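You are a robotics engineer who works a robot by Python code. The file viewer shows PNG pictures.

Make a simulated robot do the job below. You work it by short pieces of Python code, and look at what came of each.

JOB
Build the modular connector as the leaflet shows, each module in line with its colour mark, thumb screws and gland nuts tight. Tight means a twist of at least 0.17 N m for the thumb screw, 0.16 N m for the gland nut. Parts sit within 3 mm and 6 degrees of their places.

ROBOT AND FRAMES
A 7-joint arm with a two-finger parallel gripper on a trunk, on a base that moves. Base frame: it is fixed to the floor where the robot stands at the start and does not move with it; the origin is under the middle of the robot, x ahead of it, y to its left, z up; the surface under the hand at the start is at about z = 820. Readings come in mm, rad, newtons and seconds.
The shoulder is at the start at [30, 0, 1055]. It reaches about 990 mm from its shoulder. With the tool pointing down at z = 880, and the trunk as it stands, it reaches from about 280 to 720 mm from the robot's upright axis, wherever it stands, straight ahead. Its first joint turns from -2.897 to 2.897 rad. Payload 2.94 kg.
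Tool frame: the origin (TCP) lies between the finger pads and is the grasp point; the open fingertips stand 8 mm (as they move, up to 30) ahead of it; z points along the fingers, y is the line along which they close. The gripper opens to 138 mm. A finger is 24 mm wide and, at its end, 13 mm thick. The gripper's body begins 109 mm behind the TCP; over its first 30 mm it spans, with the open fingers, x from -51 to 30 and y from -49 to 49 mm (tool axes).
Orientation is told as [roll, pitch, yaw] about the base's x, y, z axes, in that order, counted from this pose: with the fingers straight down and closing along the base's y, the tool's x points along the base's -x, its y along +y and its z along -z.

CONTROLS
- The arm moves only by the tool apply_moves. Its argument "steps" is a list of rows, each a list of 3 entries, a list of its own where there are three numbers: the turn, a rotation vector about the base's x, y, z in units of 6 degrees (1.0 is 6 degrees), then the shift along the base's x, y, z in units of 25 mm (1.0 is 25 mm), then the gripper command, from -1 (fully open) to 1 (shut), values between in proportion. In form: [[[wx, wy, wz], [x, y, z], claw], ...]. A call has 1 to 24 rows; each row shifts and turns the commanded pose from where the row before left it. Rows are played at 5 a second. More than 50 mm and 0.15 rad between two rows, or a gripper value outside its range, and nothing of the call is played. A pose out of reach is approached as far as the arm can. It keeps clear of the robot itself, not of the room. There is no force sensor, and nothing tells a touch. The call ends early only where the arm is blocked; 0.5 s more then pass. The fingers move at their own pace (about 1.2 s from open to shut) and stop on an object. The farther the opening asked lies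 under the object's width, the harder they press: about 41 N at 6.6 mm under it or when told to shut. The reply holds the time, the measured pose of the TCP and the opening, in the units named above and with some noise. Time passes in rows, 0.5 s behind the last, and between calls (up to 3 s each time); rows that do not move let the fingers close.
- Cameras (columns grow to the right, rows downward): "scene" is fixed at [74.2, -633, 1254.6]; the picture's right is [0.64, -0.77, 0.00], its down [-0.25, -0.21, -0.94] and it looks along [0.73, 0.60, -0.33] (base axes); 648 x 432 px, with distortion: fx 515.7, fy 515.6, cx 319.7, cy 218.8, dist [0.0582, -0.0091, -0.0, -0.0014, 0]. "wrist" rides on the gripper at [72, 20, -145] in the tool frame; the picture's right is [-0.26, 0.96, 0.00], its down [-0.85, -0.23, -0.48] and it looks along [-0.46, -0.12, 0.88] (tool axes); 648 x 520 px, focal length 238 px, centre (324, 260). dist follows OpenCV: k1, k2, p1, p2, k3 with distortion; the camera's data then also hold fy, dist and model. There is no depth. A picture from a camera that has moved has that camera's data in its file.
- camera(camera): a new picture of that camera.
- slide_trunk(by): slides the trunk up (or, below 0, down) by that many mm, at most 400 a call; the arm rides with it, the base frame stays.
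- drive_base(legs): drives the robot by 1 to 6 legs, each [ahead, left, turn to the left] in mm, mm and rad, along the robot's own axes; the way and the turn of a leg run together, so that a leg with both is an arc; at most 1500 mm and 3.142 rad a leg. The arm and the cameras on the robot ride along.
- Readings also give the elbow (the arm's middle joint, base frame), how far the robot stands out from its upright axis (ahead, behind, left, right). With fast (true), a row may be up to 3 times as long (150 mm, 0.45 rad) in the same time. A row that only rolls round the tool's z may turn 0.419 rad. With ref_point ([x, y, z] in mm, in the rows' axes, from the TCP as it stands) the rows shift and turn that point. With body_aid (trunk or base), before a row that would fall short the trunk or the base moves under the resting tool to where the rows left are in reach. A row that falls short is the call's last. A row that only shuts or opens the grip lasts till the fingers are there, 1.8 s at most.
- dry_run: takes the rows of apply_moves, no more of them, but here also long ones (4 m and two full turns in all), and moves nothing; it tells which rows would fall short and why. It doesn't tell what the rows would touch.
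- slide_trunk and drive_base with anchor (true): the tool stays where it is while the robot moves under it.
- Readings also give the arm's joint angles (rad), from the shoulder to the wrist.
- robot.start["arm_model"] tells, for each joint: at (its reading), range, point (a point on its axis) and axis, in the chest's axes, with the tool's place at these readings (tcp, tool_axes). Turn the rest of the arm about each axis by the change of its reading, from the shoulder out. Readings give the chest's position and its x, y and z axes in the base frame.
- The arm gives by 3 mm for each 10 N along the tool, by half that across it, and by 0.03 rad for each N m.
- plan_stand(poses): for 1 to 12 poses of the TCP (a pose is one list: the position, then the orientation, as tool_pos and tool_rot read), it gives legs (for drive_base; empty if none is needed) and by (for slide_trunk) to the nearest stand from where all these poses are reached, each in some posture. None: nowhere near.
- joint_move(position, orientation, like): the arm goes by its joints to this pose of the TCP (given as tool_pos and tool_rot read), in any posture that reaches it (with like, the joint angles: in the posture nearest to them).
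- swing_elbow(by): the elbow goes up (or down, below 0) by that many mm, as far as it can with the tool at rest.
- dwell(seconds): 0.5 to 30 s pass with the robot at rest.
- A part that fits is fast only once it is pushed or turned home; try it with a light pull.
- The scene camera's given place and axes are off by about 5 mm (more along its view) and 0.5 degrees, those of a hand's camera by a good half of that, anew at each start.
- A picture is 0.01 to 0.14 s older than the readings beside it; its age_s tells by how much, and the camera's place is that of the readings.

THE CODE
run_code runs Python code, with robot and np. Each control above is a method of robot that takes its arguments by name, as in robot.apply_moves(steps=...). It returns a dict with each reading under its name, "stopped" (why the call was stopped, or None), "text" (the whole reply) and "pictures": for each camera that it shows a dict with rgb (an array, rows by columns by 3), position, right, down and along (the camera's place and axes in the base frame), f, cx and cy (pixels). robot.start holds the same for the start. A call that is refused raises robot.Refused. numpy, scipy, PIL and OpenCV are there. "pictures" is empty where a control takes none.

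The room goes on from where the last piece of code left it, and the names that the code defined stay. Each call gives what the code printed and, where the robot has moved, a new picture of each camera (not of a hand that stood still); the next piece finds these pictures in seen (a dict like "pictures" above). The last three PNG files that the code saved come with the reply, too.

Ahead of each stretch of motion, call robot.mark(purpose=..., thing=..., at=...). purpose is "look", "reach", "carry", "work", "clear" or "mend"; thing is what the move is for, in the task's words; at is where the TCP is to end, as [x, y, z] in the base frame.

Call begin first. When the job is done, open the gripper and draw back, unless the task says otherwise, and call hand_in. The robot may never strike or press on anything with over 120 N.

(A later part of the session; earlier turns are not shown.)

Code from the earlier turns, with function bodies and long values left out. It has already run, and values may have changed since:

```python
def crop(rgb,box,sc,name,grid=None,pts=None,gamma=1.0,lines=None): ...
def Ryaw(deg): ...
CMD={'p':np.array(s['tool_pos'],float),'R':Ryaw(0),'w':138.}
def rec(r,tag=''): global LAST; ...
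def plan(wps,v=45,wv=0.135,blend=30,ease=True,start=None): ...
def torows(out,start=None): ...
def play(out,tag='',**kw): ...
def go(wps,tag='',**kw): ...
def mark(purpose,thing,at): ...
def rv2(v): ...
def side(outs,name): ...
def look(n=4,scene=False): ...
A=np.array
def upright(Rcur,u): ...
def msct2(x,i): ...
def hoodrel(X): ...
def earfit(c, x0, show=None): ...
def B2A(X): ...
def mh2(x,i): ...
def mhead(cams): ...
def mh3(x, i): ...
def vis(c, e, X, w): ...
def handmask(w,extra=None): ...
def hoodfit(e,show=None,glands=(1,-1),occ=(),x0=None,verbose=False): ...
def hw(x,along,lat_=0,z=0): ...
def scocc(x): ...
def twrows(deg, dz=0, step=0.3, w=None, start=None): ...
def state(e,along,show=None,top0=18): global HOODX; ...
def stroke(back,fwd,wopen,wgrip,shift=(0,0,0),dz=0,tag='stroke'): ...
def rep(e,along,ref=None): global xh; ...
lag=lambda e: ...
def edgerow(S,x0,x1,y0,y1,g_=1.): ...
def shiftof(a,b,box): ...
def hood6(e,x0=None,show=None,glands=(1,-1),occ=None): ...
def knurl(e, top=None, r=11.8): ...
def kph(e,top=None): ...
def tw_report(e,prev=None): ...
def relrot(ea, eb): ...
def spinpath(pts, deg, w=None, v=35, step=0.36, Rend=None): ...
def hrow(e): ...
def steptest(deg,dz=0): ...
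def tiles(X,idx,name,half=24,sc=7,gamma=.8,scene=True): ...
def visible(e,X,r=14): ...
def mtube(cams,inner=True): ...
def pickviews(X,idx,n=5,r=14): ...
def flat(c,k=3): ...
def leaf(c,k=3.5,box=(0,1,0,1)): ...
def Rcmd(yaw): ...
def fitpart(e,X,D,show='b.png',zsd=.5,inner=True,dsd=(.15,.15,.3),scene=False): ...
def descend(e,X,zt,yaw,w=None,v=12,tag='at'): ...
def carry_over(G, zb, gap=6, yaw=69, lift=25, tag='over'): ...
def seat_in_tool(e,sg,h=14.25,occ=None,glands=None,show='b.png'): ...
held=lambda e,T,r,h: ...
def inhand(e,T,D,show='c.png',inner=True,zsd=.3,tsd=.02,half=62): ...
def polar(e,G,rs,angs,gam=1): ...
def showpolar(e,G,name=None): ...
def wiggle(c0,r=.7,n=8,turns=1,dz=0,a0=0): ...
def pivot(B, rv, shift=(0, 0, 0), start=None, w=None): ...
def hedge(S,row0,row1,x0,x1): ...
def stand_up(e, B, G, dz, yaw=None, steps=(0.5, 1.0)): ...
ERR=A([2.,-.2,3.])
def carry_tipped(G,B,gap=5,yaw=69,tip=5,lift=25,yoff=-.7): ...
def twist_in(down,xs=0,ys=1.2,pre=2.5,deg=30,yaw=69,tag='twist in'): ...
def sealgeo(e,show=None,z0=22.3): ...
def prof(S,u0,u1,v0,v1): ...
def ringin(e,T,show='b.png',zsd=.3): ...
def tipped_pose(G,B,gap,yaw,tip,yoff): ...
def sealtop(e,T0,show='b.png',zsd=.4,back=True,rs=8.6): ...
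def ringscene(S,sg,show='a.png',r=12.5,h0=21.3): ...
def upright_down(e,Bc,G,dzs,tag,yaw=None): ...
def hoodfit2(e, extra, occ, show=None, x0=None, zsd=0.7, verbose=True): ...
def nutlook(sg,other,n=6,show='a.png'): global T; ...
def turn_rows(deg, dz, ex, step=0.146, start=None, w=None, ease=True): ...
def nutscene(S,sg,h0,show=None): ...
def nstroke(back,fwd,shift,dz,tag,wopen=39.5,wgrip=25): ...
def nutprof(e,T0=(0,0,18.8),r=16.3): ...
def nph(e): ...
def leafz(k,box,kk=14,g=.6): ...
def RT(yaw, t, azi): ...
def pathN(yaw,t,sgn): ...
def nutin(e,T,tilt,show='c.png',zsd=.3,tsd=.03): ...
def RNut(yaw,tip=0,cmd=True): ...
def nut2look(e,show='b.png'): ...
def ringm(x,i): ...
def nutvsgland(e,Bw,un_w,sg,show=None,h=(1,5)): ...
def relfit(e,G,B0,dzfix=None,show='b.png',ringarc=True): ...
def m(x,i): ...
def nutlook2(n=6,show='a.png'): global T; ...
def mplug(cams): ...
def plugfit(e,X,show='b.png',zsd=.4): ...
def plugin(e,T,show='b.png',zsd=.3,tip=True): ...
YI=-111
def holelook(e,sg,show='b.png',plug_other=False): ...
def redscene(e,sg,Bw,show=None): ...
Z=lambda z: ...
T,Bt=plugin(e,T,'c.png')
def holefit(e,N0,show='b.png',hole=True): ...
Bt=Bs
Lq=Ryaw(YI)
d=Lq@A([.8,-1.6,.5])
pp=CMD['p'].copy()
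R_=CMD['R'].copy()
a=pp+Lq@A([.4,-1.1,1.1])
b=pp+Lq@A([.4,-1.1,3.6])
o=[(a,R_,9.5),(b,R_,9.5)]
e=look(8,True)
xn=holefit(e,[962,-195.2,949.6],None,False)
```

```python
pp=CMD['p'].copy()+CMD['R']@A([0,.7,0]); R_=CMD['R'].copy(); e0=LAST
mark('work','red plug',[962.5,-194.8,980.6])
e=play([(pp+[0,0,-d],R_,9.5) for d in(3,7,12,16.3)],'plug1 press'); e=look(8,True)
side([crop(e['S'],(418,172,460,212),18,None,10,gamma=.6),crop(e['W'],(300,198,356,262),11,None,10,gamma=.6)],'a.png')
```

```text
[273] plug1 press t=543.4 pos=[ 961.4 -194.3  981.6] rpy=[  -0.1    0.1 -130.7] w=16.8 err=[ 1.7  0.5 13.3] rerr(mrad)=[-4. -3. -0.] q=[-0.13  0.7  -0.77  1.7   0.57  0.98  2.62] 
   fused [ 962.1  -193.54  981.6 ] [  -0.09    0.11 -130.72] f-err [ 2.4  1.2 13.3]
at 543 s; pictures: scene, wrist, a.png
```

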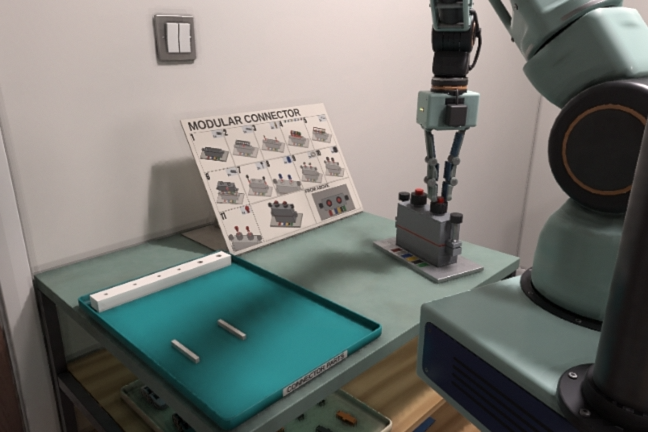

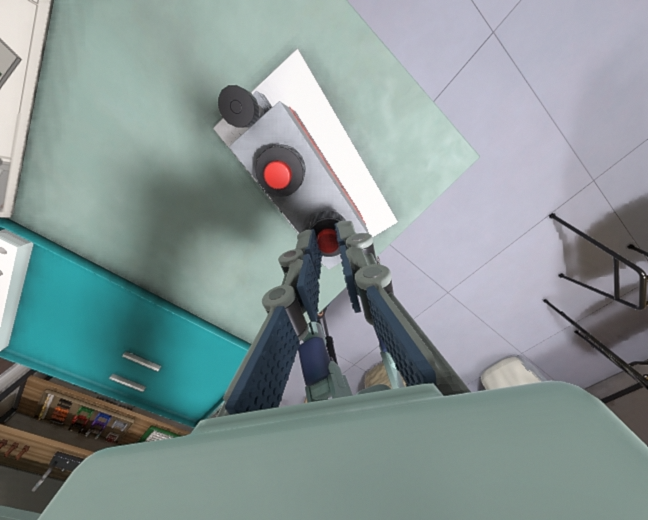

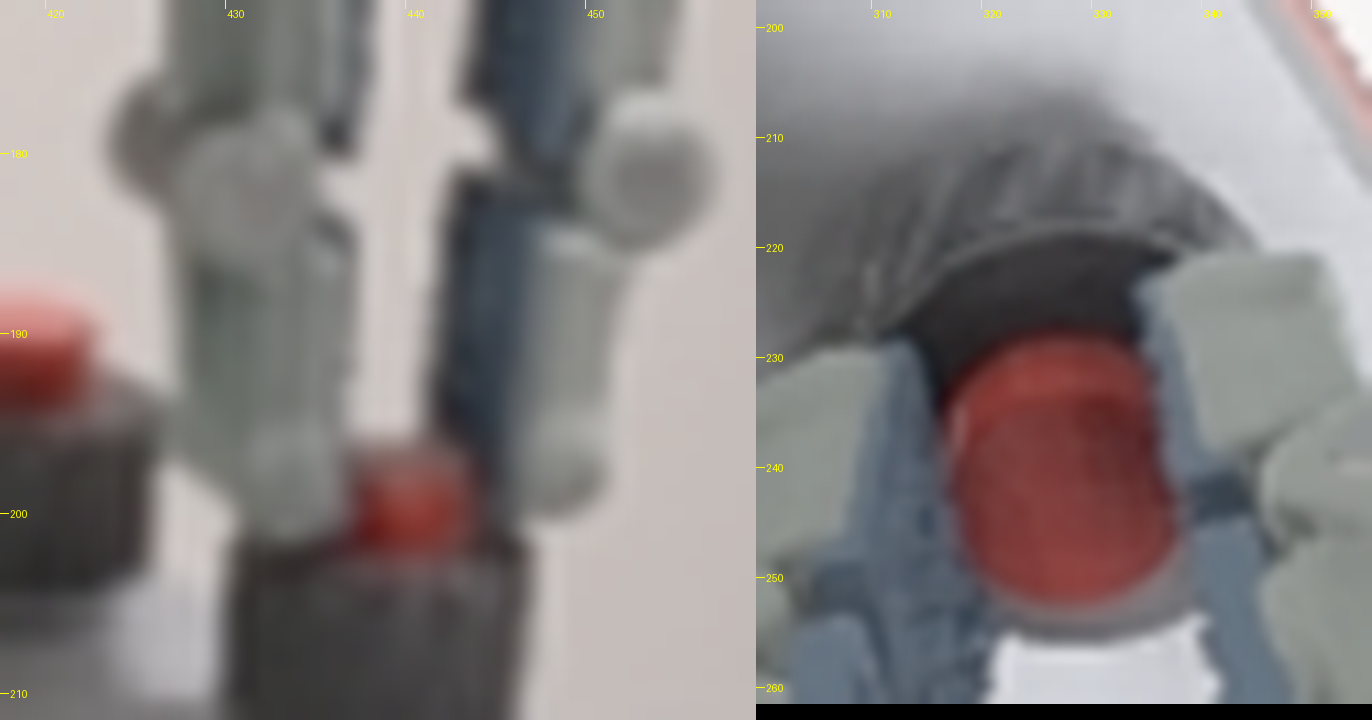

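```python
e0=look(6,True); Sa=e0['S']
print(e0['p'],e0['w'])
p=CMD['p'].copy(); q=p.copy(); q[2]=982.3
mark('work','near red plug: light pull to check',q+ERR)
go([(q,CMD['R'],9.5,25)],'plug1 pull')
e1=look(6,True); Sb=e1['S']
print(e1['p'],e1['w'])
for n,b in (('plug',(438,193,442,200)),('body',(415,88,480,130)),('base',(388,225,470,272))):
    print(n,shiftof(Sa,Sb,b))
side([crop(Sa,(405,165,475,225),10,None),crop(Sb,(405,165,475,225),10,None)],'a.png')
```

```text
fused [ 962.1  -193.54  981.6 ] [  -0.09    0.11 -130.72] f-err [ 2.4  1.2 13.3]
[ 961.4 -194.3  981.6] 16.8
[274] plug1 pull t=544.4 pos=[ 962.5 -194.2  983.6] rpy=[  -0.2   -0.3 -130.8] w=16.8 err=[2.8 0.6 1.3] rerr(mrad)=[-8.  3. -1.] q=[-0.13  0.69 -0.77  1.7   0.56  0.99  2.62] 
   fused [ 962.34 -193.81  983.98] [  -0.21   -0.3  -130.77] f-err [2.6 1.  1.7]
[ 962.5 -194.2  983.6] 16.8
plug [ 0.54 -0.85]
body [ 0.49 -1.32]
base [ 0. -0.]
at 544 s; pictures: scene, wrist, a.png
```

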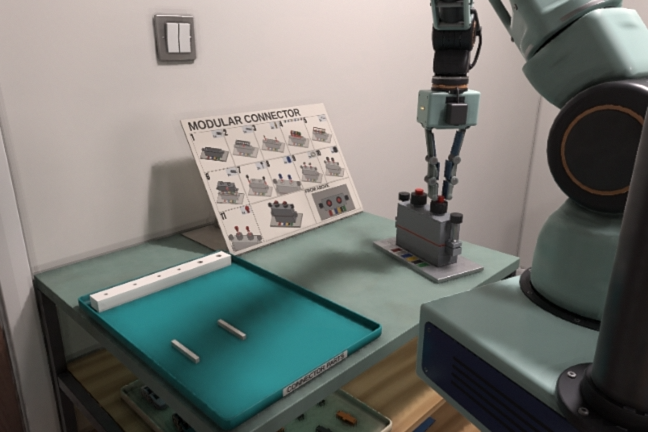

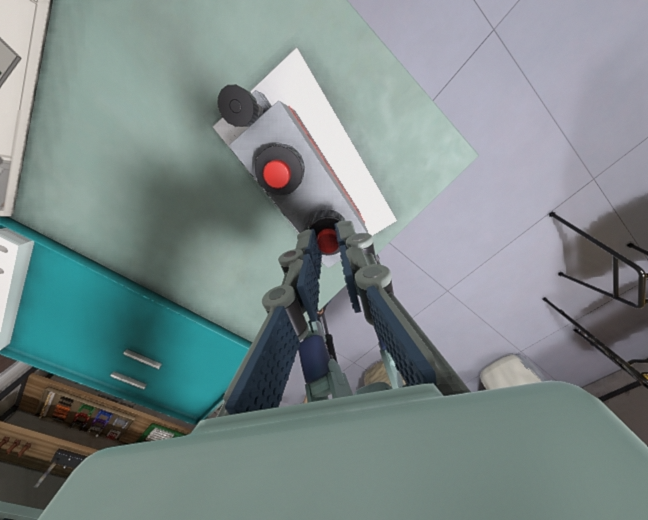

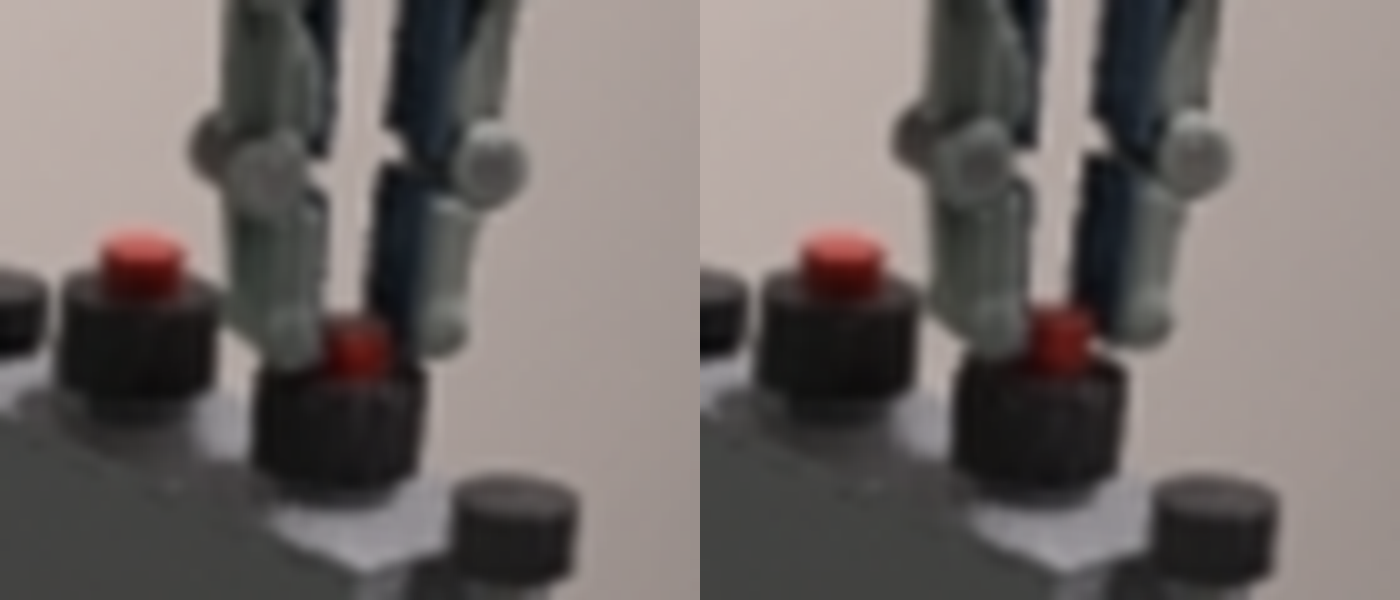

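```python
q=CMD['p'].copy(); q[2]=972.5
mark('work','near red plug: press back home',[q[0]+2,q[1],981.6])
go([(q,CMD['R'],9.5,25)],'plug1 press 2')
e2=look(6,True); Sc=e2['S']
for n,b in (('plug',(438,193,442,200)),('body',(415,88,480,130)),('base',(388,225,470,272))):
    print(n,shiftof(Sa,Sc,b))
side([crop(Sa,(405,165,475,225),10,None),crop(Sc,(405,165,475,225),10,None)],'a.png')
```

```text
[275] plug1 press 2 t=545.0 pos=[ 962.2 -195.5  982.4] rpy=[  -0.2   -0.2 -130.8] w=16.8 err=[ 2.5 -0.7  9.9] rerr(mrad)=[-8.  1. -1.] q=[-0.13  0.7  -0.77  1.7   0.57  0.98  2.62] 
   fused [ 962.74 -194.38  981.88] [  -0.19   -0.12 -130.8 ] f-err [3.  0.4 9.4]
plug [ 0.33 -0.01]
body [ 0.47 -0.05]
base [-0.  0.]
at 545 s; pictures: scene, wrist, a.png
```

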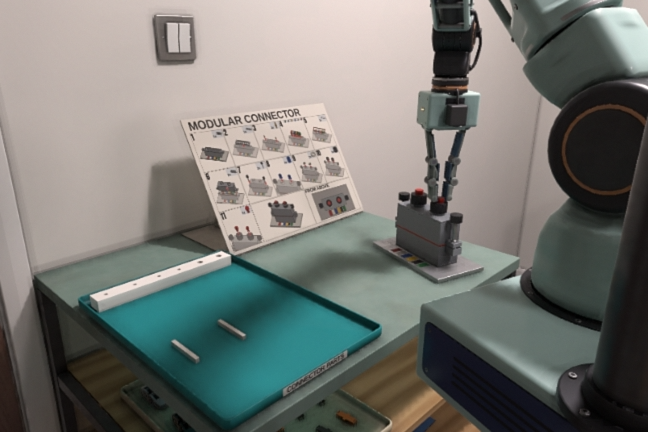

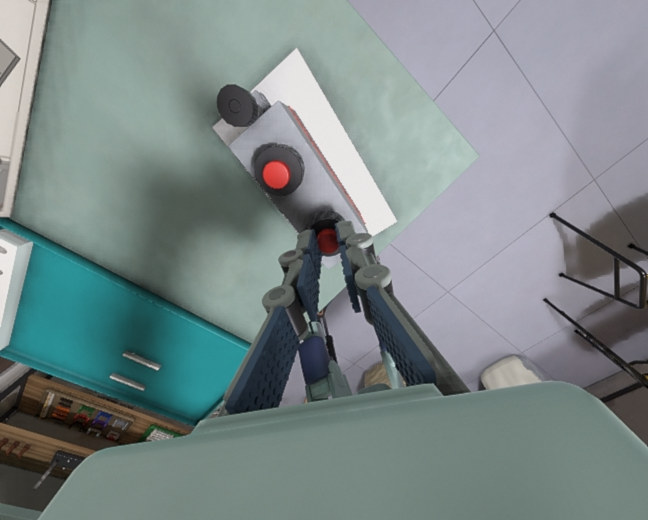

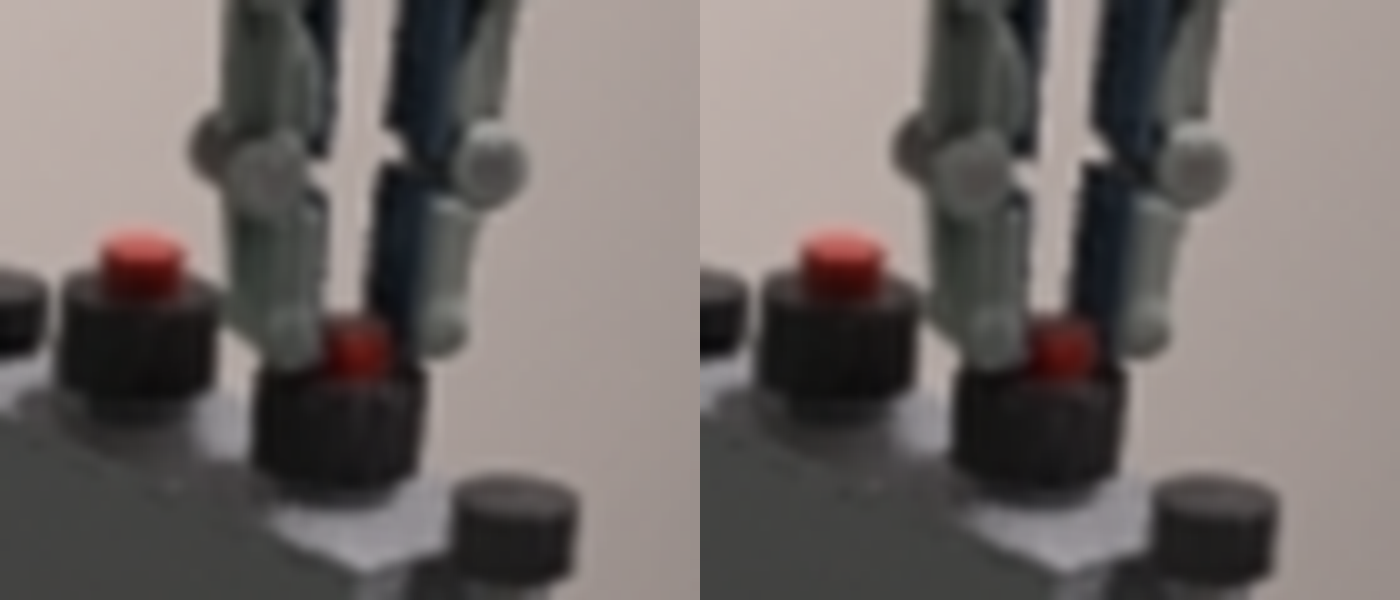

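```python
p=CMD['p'].copy(); R=CMD['R'].copy()
p1=p.copy(); p1[2]=978.5
p2=p.copy(); p2[2]=1015
p3=np.array([930,-205,1048.]); p4=np.array([860,-230,1065.])
rows=[(p1,R,9.5),(p1,R,26.),(p1,R,26.)]
save=dict(CMD)
CMD['p'],CMD['w']=p1.copy(),26.
rest=plan([(p2,R,30.,70),(p3,R,75.,110),(p4,R,138.,110)])
CMD.update(save)
out=rows+rest
for o in out: print(o[0].round(1),round(o[2],1))
print(robot.dry_run(steps=torows(out))['text'][:600])
```

```text
[ 959.7 -194.8  978.5] 9.5
[ 959.7 -194.8  978.5] 26.0
[ 959.7 -194.8  978.5] 26.0
[ 957.4 -195.6  993.9] 61.0
[ 927.6 -206.  1030.6] 136.7
[ 881.5 -222.3 1059.3] 138.0
[ 860. -230. 1065.] 138.0
every row is in reach
at 545 s; pictures: scene, wrist
```

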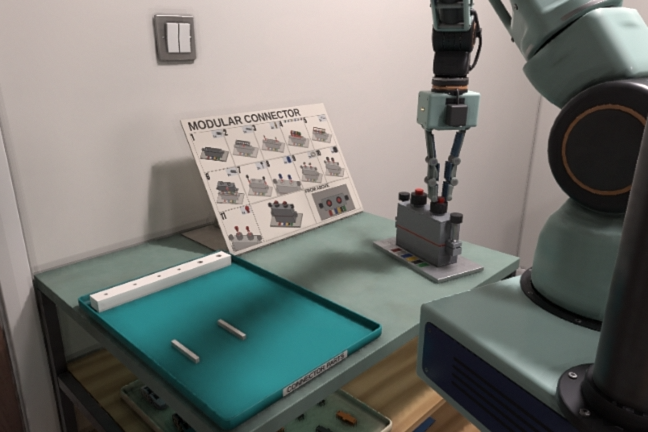

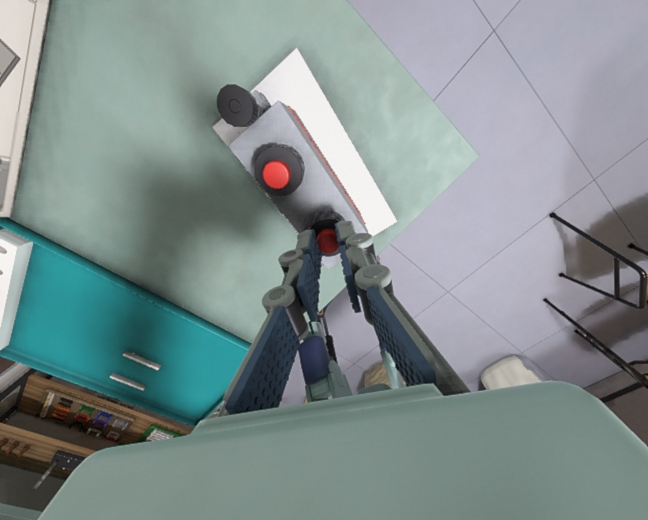

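```python
x,y=p[0],p[1]
P=lambda *a: np.array(a,float)
out=[(p1,R,9.5),(p1,R,26.),
     (P(x,y,986),R,26.),(P(x,y,999),R,30.),(P(x-1,y,1016),R,45.),(P(x-9,y-3,1034),R,70.),(P(x-27,y-9,1049),R,95.),
     (P(x-52,y-18,1059),R,120.),(P(x-77,y-27,1064),R,138.),(P(x-94,y-33,1065),R,138.),(P(x-100,y-35,1065),R,138.)]
mark('clear','near red plug: let go and draw back',out[-1][0]+ERR)
play(out,'clear')
e3=look(8,True); Sd=e3['S']
crop(Sd,(365,175,495,290),9,'a.png',gamma=0.75)
crop(e3['W'],(200,40,460,260),5,'b.png',gamma=0.75)
crop(Sd,(175,100,370,260),7,'c.png')
print('base',shiftof(Sa,Sd,(388,225,470,272)),'far plug',shiftof(Sa,Sd,(413,186,425,196)))
```

```text
[276] clear t=548.1 pos=[ 862.1 -231.2 1068.3] rpy=[  -0.1   -0.2 -130.8] w=137.5 err=[ 2.4 -1.4  3.3] rerr(mrad)=[-9. -1. -1.] q=[-0.5   0.33 -0.95  1.96  0.32  1.01  2.87] 
   fused [ 861.93 -229.58 1067.76] [  -0.13   -0.15 -130.76] f-err [2.2 0.2 2.8]
base [0.02 0.01] far plug [-0.25  0.17]
at 548 s; pictures: scene, wrist, a.png, b.png, c.png
```

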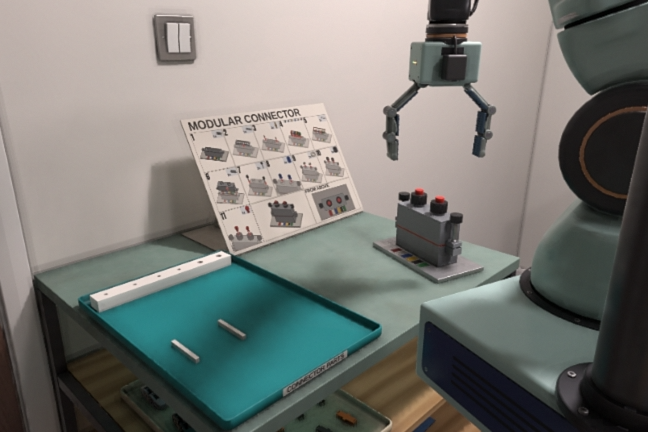

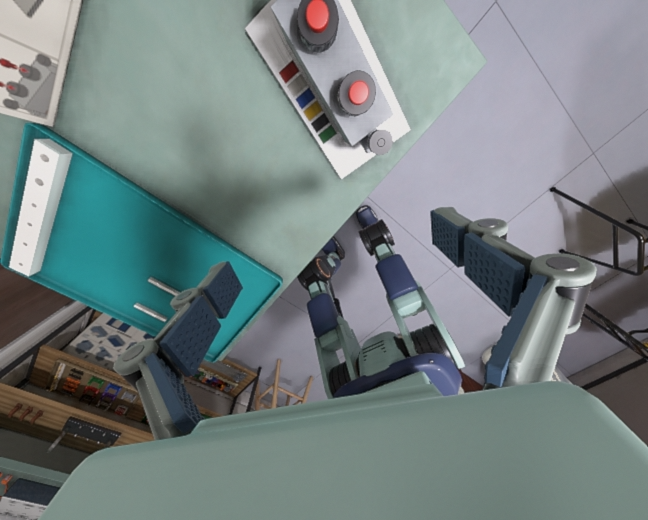

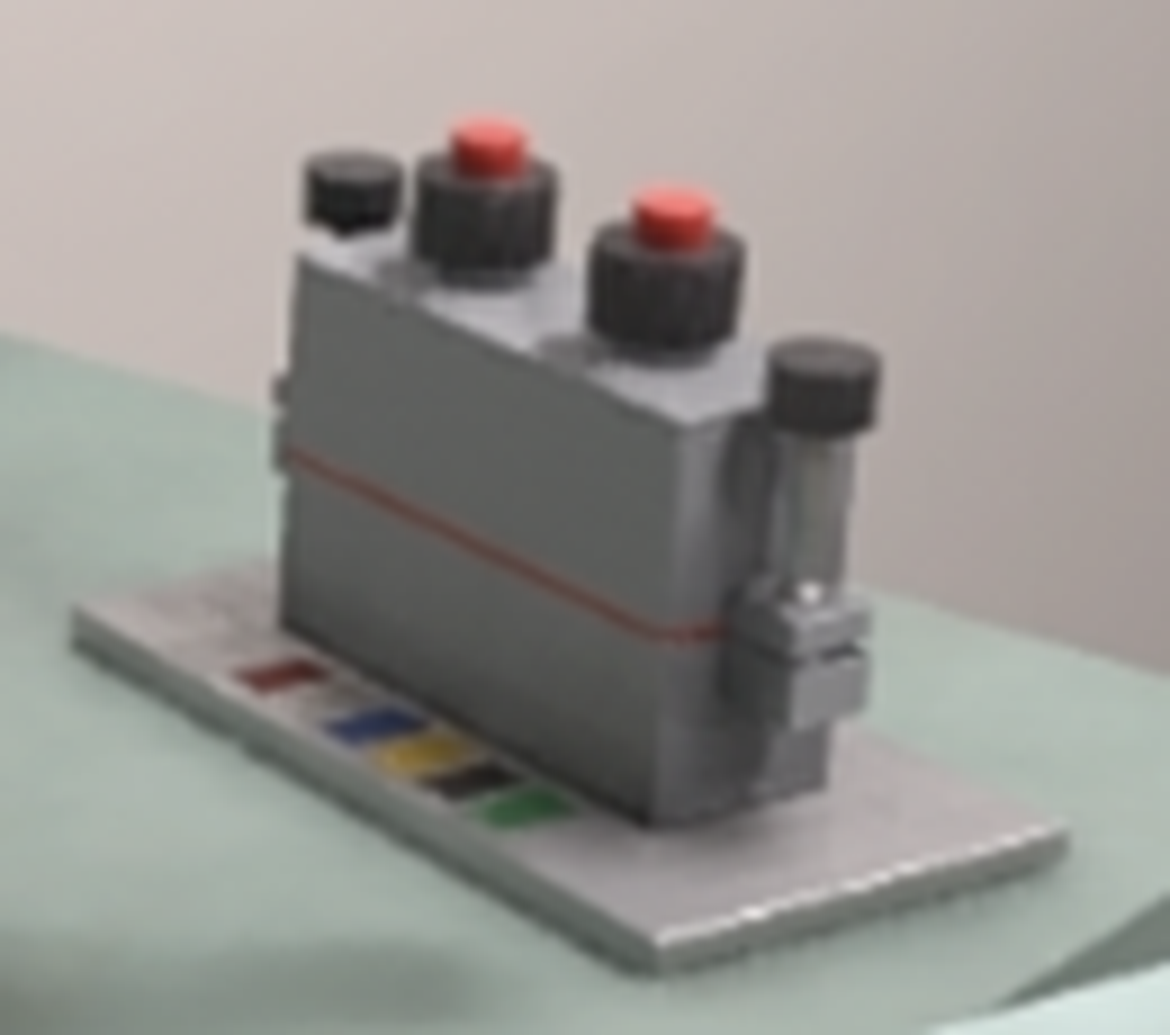

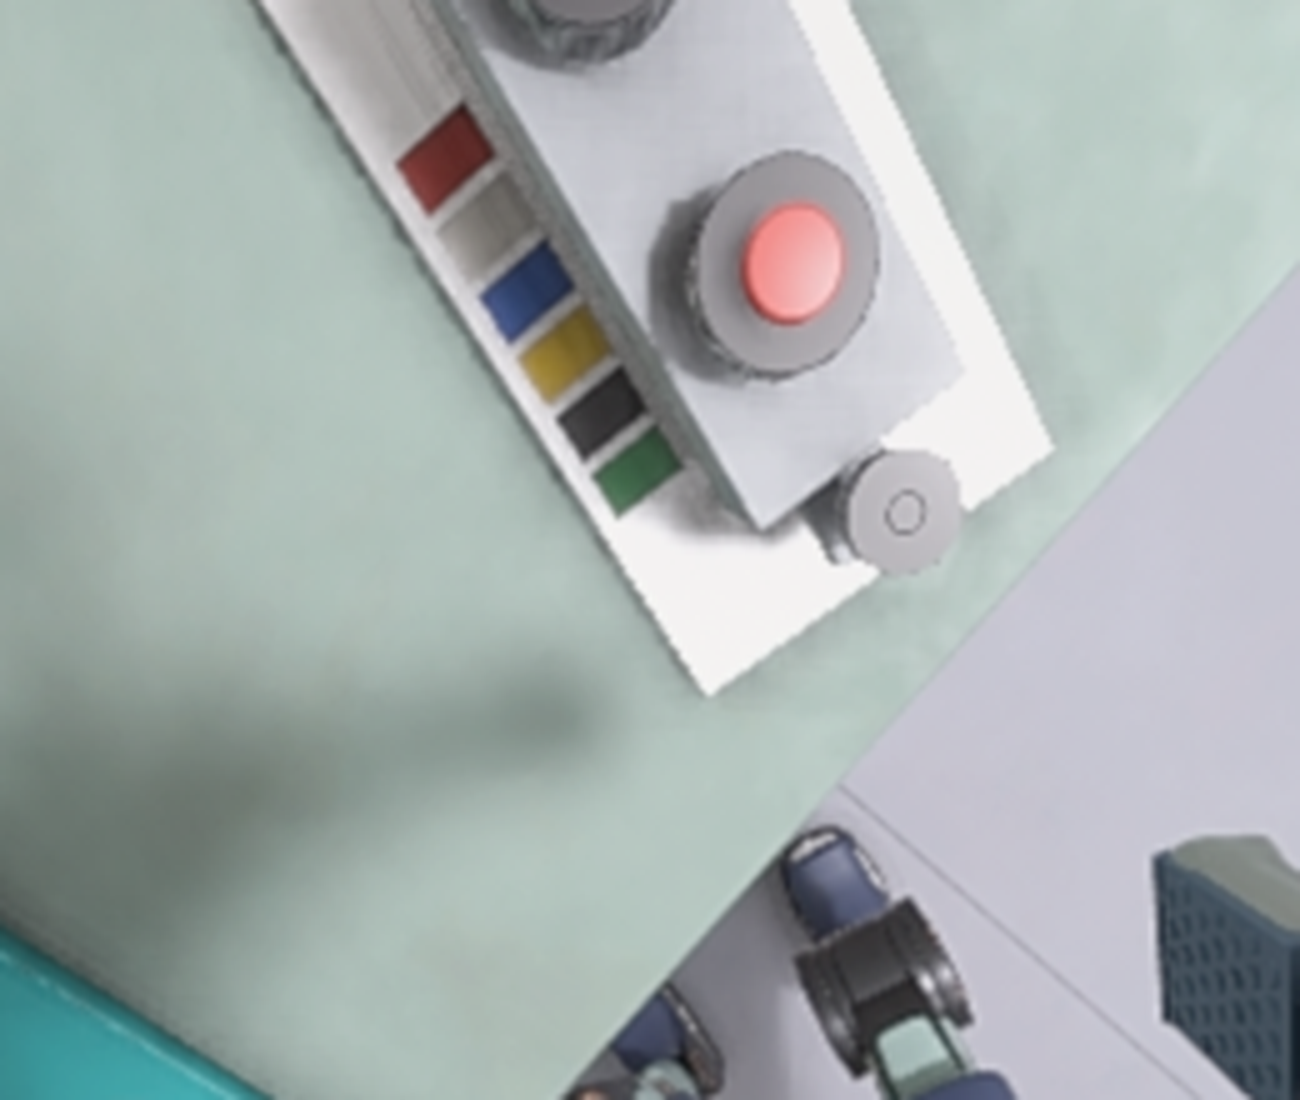

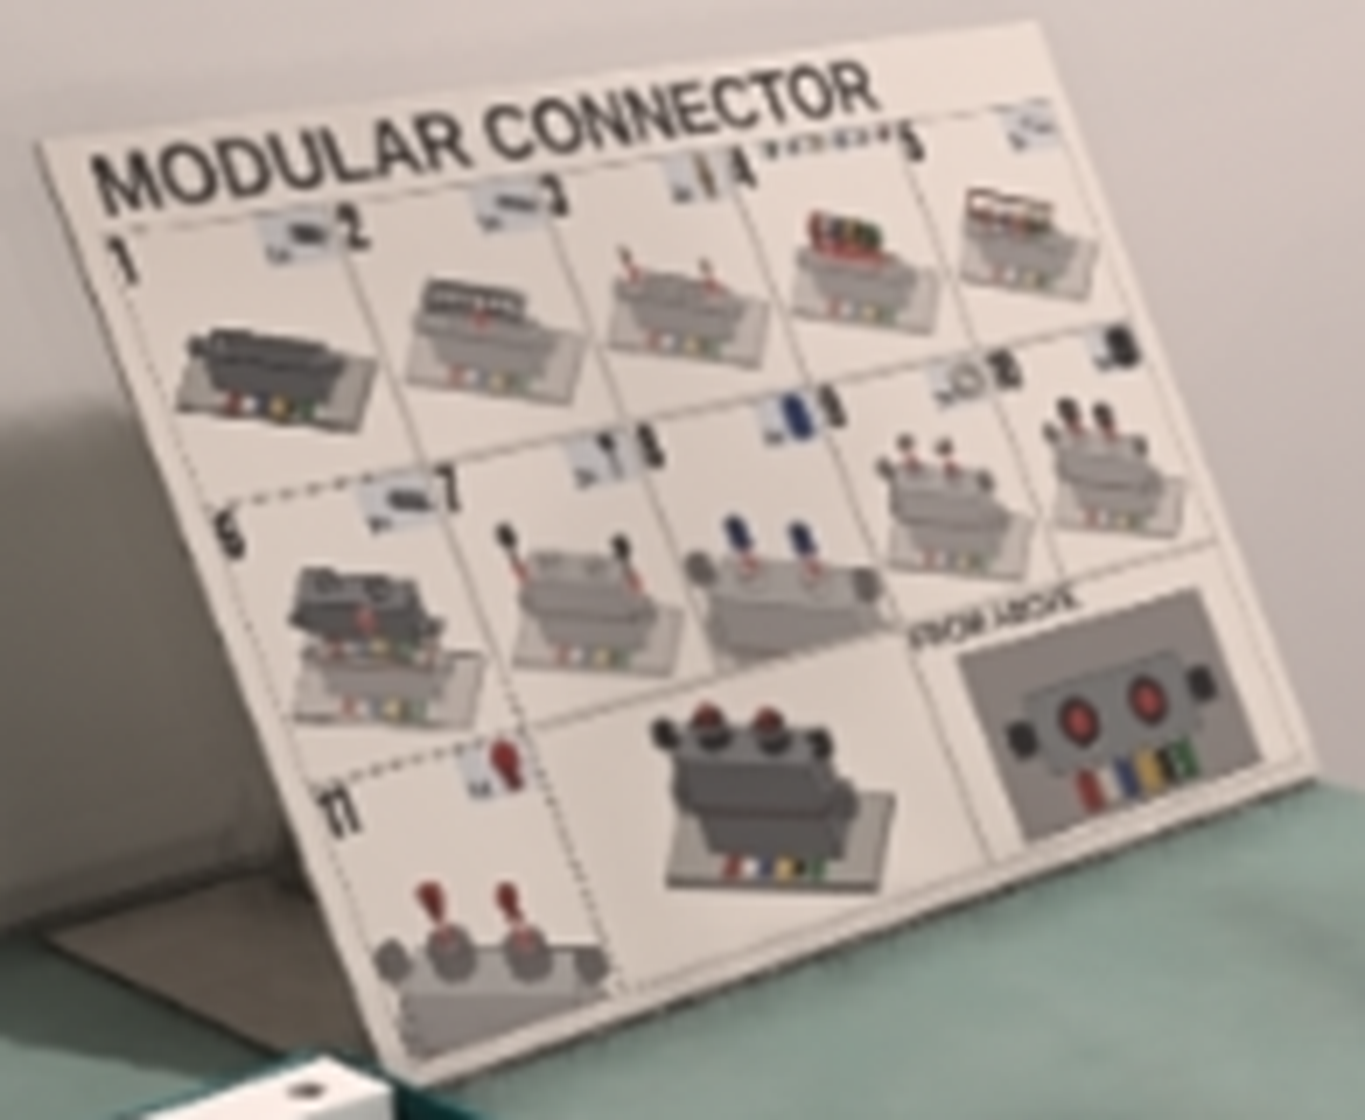

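Request:
hand_in()

```text
Handed in.
```

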